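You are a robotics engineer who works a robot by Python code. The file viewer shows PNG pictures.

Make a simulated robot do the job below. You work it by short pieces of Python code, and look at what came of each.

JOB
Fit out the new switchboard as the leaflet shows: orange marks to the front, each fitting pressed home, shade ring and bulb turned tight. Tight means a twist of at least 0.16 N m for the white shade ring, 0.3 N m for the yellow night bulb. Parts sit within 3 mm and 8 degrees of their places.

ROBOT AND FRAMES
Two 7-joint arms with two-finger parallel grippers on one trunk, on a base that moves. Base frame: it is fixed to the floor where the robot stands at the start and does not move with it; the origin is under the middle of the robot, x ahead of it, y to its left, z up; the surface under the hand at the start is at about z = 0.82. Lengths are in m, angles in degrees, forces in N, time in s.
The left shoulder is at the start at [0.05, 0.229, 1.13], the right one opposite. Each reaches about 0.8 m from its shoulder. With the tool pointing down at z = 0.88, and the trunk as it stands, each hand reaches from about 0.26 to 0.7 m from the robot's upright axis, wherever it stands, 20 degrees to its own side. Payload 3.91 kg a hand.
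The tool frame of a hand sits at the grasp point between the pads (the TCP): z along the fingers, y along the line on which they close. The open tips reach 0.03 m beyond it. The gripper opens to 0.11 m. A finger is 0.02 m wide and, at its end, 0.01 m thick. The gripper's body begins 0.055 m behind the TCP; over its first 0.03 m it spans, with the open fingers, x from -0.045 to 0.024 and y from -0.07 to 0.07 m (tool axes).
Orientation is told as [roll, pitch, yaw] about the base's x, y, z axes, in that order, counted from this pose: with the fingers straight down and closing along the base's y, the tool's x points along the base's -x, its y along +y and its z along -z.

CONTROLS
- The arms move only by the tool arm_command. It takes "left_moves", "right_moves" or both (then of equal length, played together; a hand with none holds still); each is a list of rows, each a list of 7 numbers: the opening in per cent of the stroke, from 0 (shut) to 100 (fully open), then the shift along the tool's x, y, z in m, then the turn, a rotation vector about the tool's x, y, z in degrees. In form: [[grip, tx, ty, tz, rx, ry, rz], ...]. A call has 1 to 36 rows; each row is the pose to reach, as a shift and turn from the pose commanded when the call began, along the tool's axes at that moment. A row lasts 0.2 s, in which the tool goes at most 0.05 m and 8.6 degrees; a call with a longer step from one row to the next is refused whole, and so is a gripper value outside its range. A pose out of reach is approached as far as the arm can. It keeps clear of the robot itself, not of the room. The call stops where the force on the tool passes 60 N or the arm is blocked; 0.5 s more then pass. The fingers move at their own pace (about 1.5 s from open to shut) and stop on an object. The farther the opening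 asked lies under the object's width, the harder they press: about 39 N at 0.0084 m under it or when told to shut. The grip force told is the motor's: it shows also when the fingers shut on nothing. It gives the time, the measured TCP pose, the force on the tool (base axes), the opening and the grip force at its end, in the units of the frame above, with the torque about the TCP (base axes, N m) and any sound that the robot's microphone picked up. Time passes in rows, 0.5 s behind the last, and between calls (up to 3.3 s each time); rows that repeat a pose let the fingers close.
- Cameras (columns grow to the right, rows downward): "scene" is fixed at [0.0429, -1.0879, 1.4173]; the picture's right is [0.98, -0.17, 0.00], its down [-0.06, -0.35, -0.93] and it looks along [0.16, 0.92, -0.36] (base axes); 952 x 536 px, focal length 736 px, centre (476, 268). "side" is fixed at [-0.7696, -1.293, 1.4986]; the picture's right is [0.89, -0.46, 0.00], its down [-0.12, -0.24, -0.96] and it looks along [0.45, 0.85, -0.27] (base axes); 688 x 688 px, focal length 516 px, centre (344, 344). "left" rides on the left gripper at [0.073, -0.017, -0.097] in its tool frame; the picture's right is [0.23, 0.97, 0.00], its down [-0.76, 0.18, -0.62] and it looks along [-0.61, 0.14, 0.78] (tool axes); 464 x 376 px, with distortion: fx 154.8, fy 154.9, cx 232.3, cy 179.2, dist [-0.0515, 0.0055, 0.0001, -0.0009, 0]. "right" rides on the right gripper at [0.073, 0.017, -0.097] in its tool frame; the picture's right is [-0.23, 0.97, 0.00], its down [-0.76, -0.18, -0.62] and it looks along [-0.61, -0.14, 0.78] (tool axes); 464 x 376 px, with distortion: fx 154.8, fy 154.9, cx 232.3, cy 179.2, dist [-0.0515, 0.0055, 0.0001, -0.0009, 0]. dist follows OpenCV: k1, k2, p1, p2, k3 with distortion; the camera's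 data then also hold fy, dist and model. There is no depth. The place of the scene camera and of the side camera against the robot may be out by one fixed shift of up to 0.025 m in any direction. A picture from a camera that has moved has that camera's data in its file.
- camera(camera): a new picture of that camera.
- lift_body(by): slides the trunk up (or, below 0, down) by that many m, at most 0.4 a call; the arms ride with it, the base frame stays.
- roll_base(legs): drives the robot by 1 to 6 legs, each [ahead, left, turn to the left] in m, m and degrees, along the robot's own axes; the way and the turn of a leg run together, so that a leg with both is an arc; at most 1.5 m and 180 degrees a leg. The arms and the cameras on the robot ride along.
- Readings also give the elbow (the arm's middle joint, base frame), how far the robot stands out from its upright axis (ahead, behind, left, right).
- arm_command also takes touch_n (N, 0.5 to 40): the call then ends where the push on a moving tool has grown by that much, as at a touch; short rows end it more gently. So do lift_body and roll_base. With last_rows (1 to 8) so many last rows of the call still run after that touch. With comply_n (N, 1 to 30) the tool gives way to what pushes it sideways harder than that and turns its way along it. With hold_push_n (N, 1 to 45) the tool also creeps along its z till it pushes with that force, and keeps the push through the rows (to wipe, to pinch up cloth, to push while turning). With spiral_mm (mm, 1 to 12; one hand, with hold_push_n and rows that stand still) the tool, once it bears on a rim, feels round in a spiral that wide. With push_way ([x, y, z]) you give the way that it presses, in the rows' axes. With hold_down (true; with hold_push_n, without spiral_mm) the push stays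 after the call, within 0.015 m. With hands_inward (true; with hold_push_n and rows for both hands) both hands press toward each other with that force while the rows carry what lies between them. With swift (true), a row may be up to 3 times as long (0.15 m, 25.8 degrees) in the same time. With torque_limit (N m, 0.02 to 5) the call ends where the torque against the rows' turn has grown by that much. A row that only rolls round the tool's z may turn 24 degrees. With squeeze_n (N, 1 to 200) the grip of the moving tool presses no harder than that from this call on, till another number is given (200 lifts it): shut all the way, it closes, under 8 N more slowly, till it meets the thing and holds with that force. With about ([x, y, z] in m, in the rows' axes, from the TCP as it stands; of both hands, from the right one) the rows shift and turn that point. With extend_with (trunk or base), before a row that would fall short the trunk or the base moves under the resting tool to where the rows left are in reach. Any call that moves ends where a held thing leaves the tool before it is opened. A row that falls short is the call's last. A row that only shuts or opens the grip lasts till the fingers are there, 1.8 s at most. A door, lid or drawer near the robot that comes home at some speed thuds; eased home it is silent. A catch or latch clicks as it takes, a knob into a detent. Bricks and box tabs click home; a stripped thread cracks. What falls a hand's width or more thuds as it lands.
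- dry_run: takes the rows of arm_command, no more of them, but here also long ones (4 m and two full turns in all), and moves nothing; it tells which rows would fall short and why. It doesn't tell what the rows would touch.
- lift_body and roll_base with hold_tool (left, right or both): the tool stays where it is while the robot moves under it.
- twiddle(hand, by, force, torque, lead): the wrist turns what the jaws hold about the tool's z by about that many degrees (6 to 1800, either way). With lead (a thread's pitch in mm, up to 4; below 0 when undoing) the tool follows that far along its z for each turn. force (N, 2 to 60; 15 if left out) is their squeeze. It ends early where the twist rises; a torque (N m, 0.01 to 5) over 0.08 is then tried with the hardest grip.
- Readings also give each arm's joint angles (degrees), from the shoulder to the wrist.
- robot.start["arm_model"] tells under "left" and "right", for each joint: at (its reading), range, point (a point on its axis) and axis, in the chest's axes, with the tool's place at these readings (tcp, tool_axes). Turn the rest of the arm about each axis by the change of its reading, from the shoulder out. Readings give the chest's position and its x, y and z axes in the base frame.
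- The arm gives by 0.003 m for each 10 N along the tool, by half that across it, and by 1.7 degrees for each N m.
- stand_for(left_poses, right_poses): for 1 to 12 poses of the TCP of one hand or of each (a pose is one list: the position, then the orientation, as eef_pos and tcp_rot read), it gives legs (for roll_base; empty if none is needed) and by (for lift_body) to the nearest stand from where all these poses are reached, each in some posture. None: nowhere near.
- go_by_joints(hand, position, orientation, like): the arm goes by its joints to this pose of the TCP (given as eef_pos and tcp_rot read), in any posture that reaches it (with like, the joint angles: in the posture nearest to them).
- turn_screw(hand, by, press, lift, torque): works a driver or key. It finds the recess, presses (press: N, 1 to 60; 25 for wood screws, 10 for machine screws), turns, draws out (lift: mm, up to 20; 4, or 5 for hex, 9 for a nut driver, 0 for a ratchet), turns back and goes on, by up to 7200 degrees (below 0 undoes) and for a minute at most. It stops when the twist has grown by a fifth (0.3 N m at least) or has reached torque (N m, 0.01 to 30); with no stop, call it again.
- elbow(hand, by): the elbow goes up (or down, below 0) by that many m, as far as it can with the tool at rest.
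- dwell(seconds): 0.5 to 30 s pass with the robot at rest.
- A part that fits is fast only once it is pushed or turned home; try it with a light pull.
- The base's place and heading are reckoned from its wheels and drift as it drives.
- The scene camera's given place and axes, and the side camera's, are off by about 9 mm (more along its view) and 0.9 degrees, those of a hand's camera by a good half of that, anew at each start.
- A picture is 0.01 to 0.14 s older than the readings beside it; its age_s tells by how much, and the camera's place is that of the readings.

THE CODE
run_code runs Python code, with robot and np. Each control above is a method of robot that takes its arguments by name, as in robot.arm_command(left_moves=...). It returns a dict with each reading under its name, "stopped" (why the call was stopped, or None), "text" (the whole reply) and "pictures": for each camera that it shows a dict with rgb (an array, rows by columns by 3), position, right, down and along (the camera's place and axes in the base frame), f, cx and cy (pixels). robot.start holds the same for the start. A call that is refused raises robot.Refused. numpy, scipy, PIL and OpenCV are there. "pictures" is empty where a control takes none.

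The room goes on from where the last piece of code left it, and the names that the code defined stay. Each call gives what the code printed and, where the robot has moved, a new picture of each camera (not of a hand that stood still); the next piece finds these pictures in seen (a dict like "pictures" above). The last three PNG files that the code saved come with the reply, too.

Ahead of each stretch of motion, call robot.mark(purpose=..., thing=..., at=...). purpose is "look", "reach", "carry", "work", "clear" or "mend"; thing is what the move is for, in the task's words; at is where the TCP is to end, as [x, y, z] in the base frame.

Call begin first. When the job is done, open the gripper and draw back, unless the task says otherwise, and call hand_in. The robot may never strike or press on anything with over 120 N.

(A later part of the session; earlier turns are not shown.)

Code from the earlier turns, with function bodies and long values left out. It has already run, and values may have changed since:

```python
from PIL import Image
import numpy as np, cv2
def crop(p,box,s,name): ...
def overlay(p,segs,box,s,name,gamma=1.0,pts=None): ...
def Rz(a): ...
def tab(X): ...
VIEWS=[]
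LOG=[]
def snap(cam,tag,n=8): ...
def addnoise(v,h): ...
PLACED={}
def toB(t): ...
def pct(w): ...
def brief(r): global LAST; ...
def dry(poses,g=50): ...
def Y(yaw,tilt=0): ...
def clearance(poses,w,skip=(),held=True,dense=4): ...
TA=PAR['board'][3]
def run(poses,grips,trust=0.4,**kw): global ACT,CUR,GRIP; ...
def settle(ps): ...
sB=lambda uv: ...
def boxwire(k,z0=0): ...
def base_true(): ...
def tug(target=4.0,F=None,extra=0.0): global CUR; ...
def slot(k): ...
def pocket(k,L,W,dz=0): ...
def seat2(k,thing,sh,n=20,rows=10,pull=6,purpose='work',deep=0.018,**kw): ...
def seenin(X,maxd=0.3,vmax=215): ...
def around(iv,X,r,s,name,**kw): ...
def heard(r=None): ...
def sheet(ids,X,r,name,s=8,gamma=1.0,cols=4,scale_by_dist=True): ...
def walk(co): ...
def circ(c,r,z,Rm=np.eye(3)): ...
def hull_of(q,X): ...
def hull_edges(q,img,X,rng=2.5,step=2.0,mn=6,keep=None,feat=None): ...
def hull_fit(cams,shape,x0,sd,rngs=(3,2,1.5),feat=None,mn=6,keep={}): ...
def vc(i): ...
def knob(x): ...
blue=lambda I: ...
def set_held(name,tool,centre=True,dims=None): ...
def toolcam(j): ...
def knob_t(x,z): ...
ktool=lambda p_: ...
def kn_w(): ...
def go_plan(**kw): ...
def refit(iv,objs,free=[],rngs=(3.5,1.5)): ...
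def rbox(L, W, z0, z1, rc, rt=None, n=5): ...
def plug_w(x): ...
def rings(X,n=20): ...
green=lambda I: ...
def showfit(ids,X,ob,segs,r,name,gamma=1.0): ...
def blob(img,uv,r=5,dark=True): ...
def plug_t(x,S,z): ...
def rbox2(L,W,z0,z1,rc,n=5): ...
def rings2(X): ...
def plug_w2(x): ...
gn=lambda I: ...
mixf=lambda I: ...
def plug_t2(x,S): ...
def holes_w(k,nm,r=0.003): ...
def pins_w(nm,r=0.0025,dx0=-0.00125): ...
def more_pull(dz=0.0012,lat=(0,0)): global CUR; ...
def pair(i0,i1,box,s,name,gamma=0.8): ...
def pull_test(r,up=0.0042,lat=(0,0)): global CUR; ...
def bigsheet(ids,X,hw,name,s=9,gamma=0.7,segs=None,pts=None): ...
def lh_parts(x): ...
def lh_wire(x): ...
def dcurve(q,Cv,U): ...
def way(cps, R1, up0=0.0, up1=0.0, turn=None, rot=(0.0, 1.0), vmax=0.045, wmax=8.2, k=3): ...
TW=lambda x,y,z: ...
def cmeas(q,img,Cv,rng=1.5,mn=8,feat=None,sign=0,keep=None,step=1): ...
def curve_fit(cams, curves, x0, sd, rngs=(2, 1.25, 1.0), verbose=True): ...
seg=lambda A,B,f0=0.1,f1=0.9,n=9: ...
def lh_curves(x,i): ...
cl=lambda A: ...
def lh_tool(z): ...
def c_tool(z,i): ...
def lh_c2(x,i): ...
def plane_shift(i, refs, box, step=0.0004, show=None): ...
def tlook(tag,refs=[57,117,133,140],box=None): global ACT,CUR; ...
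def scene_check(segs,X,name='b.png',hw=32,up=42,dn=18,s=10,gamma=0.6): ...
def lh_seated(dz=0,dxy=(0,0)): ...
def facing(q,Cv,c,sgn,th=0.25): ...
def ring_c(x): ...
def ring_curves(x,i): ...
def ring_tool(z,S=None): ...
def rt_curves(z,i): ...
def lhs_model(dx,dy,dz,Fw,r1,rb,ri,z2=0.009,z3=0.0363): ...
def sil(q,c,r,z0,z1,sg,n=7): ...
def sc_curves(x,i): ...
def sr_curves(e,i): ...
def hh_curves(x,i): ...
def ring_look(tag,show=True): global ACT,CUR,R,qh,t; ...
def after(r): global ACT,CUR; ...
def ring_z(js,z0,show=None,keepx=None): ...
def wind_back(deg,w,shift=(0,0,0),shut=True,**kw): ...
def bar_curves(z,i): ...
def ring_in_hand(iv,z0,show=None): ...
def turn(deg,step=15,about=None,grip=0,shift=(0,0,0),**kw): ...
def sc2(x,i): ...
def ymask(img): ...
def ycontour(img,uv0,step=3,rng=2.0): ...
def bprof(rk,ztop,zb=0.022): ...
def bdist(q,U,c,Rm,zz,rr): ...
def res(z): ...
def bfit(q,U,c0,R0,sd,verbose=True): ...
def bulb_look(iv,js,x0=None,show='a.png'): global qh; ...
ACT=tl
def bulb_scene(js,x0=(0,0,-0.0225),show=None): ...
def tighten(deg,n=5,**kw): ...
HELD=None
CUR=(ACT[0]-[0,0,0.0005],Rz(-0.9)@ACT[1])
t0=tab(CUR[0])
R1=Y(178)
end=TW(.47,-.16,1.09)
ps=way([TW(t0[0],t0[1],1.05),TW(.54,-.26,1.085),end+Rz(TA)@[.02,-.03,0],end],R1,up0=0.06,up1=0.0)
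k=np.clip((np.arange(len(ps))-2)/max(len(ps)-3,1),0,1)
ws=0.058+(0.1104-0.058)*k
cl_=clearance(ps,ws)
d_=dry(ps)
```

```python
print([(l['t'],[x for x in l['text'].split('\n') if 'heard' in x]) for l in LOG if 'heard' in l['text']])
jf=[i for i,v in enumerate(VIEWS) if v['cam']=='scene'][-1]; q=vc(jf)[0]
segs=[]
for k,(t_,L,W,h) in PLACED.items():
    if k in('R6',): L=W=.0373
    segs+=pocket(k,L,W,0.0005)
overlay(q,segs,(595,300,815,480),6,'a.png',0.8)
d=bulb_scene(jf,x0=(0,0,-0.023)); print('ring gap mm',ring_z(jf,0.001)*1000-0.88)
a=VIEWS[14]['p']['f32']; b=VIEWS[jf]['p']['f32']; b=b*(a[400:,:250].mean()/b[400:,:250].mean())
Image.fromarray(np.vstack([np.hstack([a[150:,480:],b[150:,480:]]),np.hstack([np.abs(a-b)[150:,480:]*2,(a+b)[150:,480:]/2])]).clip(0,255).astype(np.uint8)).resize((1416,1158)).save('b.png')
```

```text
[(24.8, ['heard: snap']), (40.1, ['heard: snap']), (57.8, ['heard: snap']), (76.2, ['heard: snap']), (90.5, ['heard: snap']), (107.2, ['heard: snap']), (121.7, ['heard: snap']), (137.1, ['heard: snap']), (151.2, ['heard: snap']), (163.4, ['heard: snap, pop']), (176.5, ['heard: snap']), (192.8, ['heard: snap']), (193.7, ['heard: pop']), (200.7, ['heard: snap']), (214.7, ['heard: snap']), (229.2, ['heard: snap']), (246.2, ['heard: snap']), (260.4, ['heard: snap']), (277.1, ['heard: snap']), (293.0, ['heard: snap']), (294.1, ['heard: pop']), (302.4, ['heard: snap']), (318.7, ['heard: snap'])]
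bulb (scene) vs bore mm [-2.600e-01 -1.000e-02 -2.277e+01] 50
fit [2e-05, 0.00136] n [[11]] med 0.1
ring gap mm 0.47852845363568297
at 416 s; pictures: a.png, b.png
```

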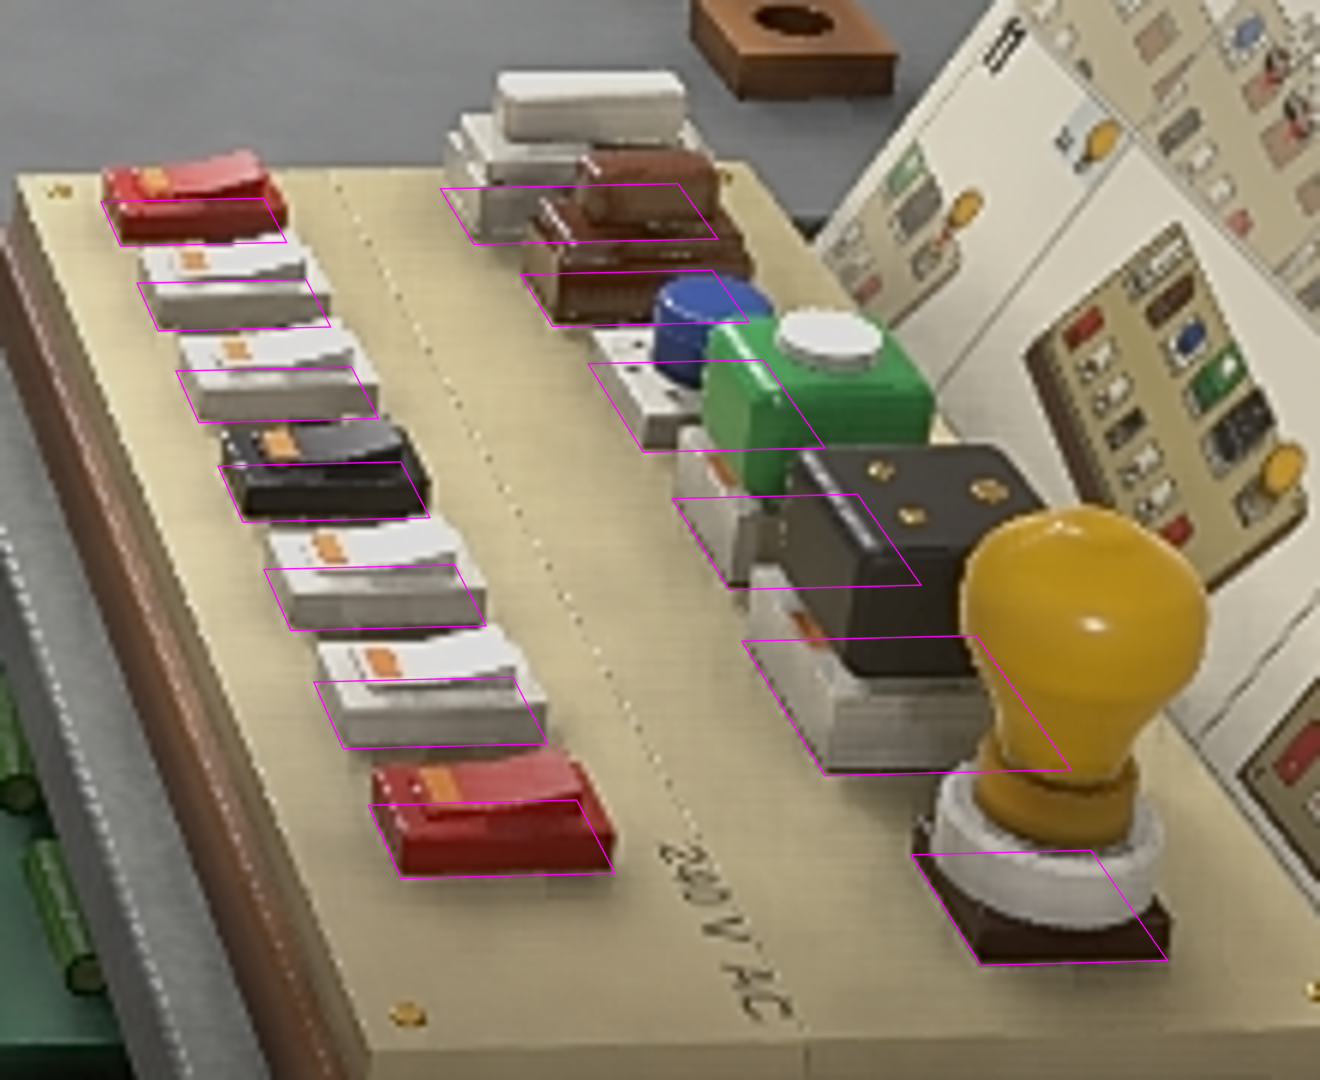

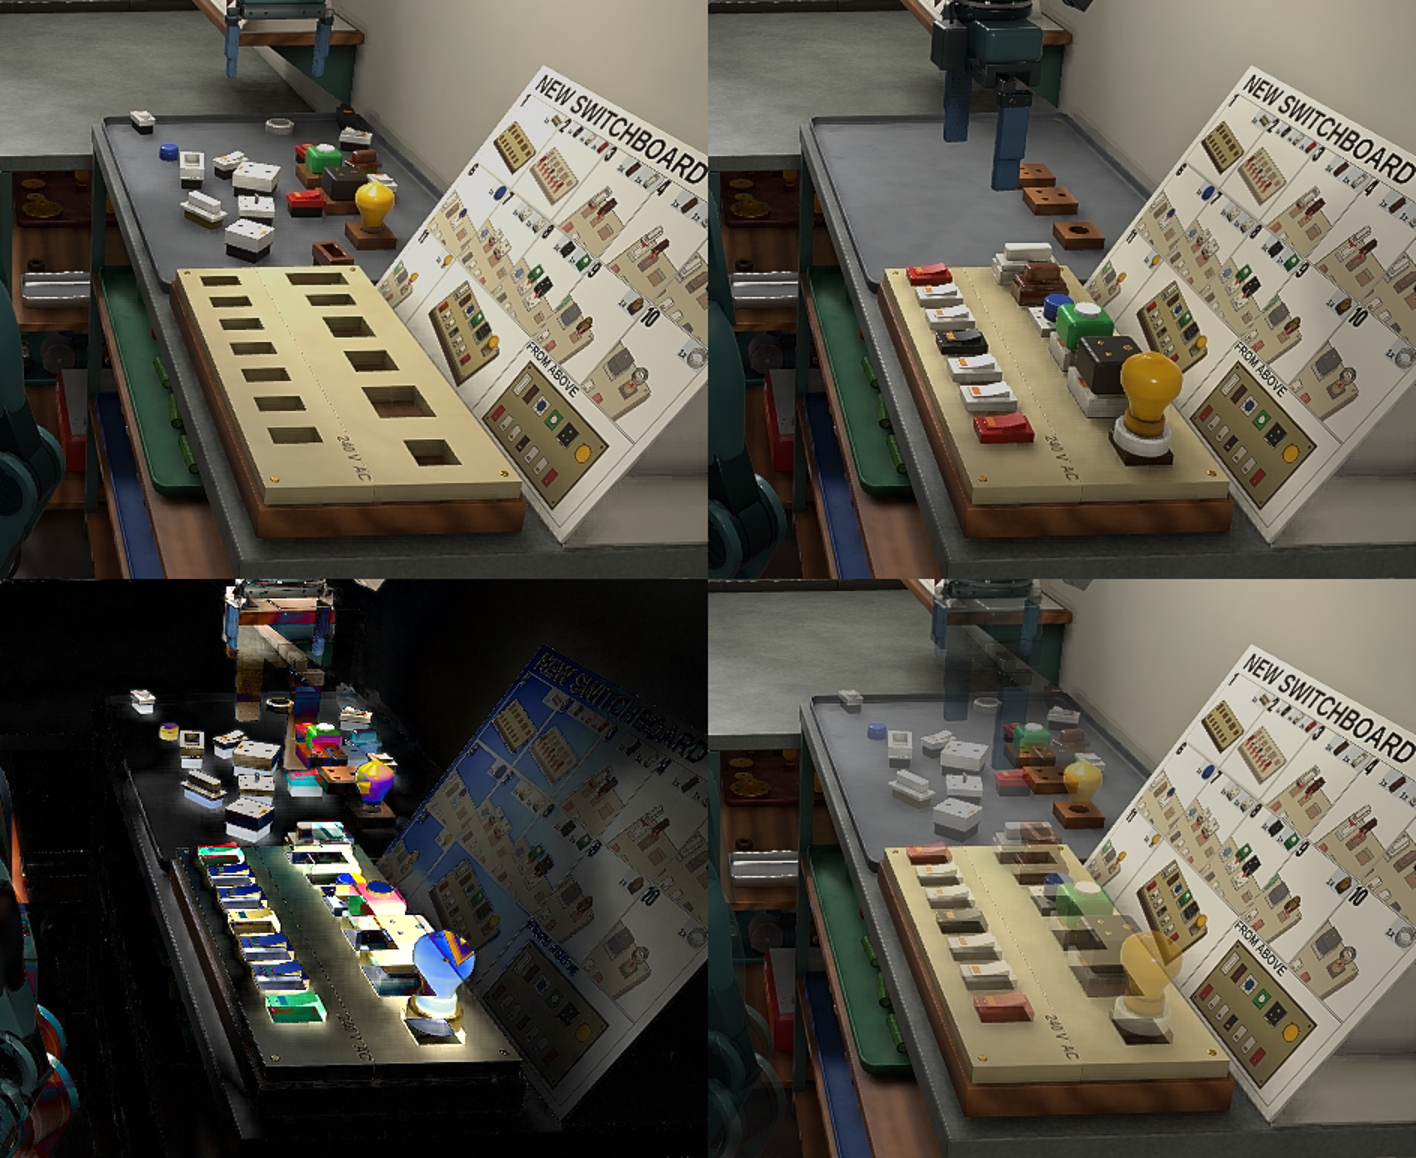

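Request:
hand_in()

```text
Handed in.
```

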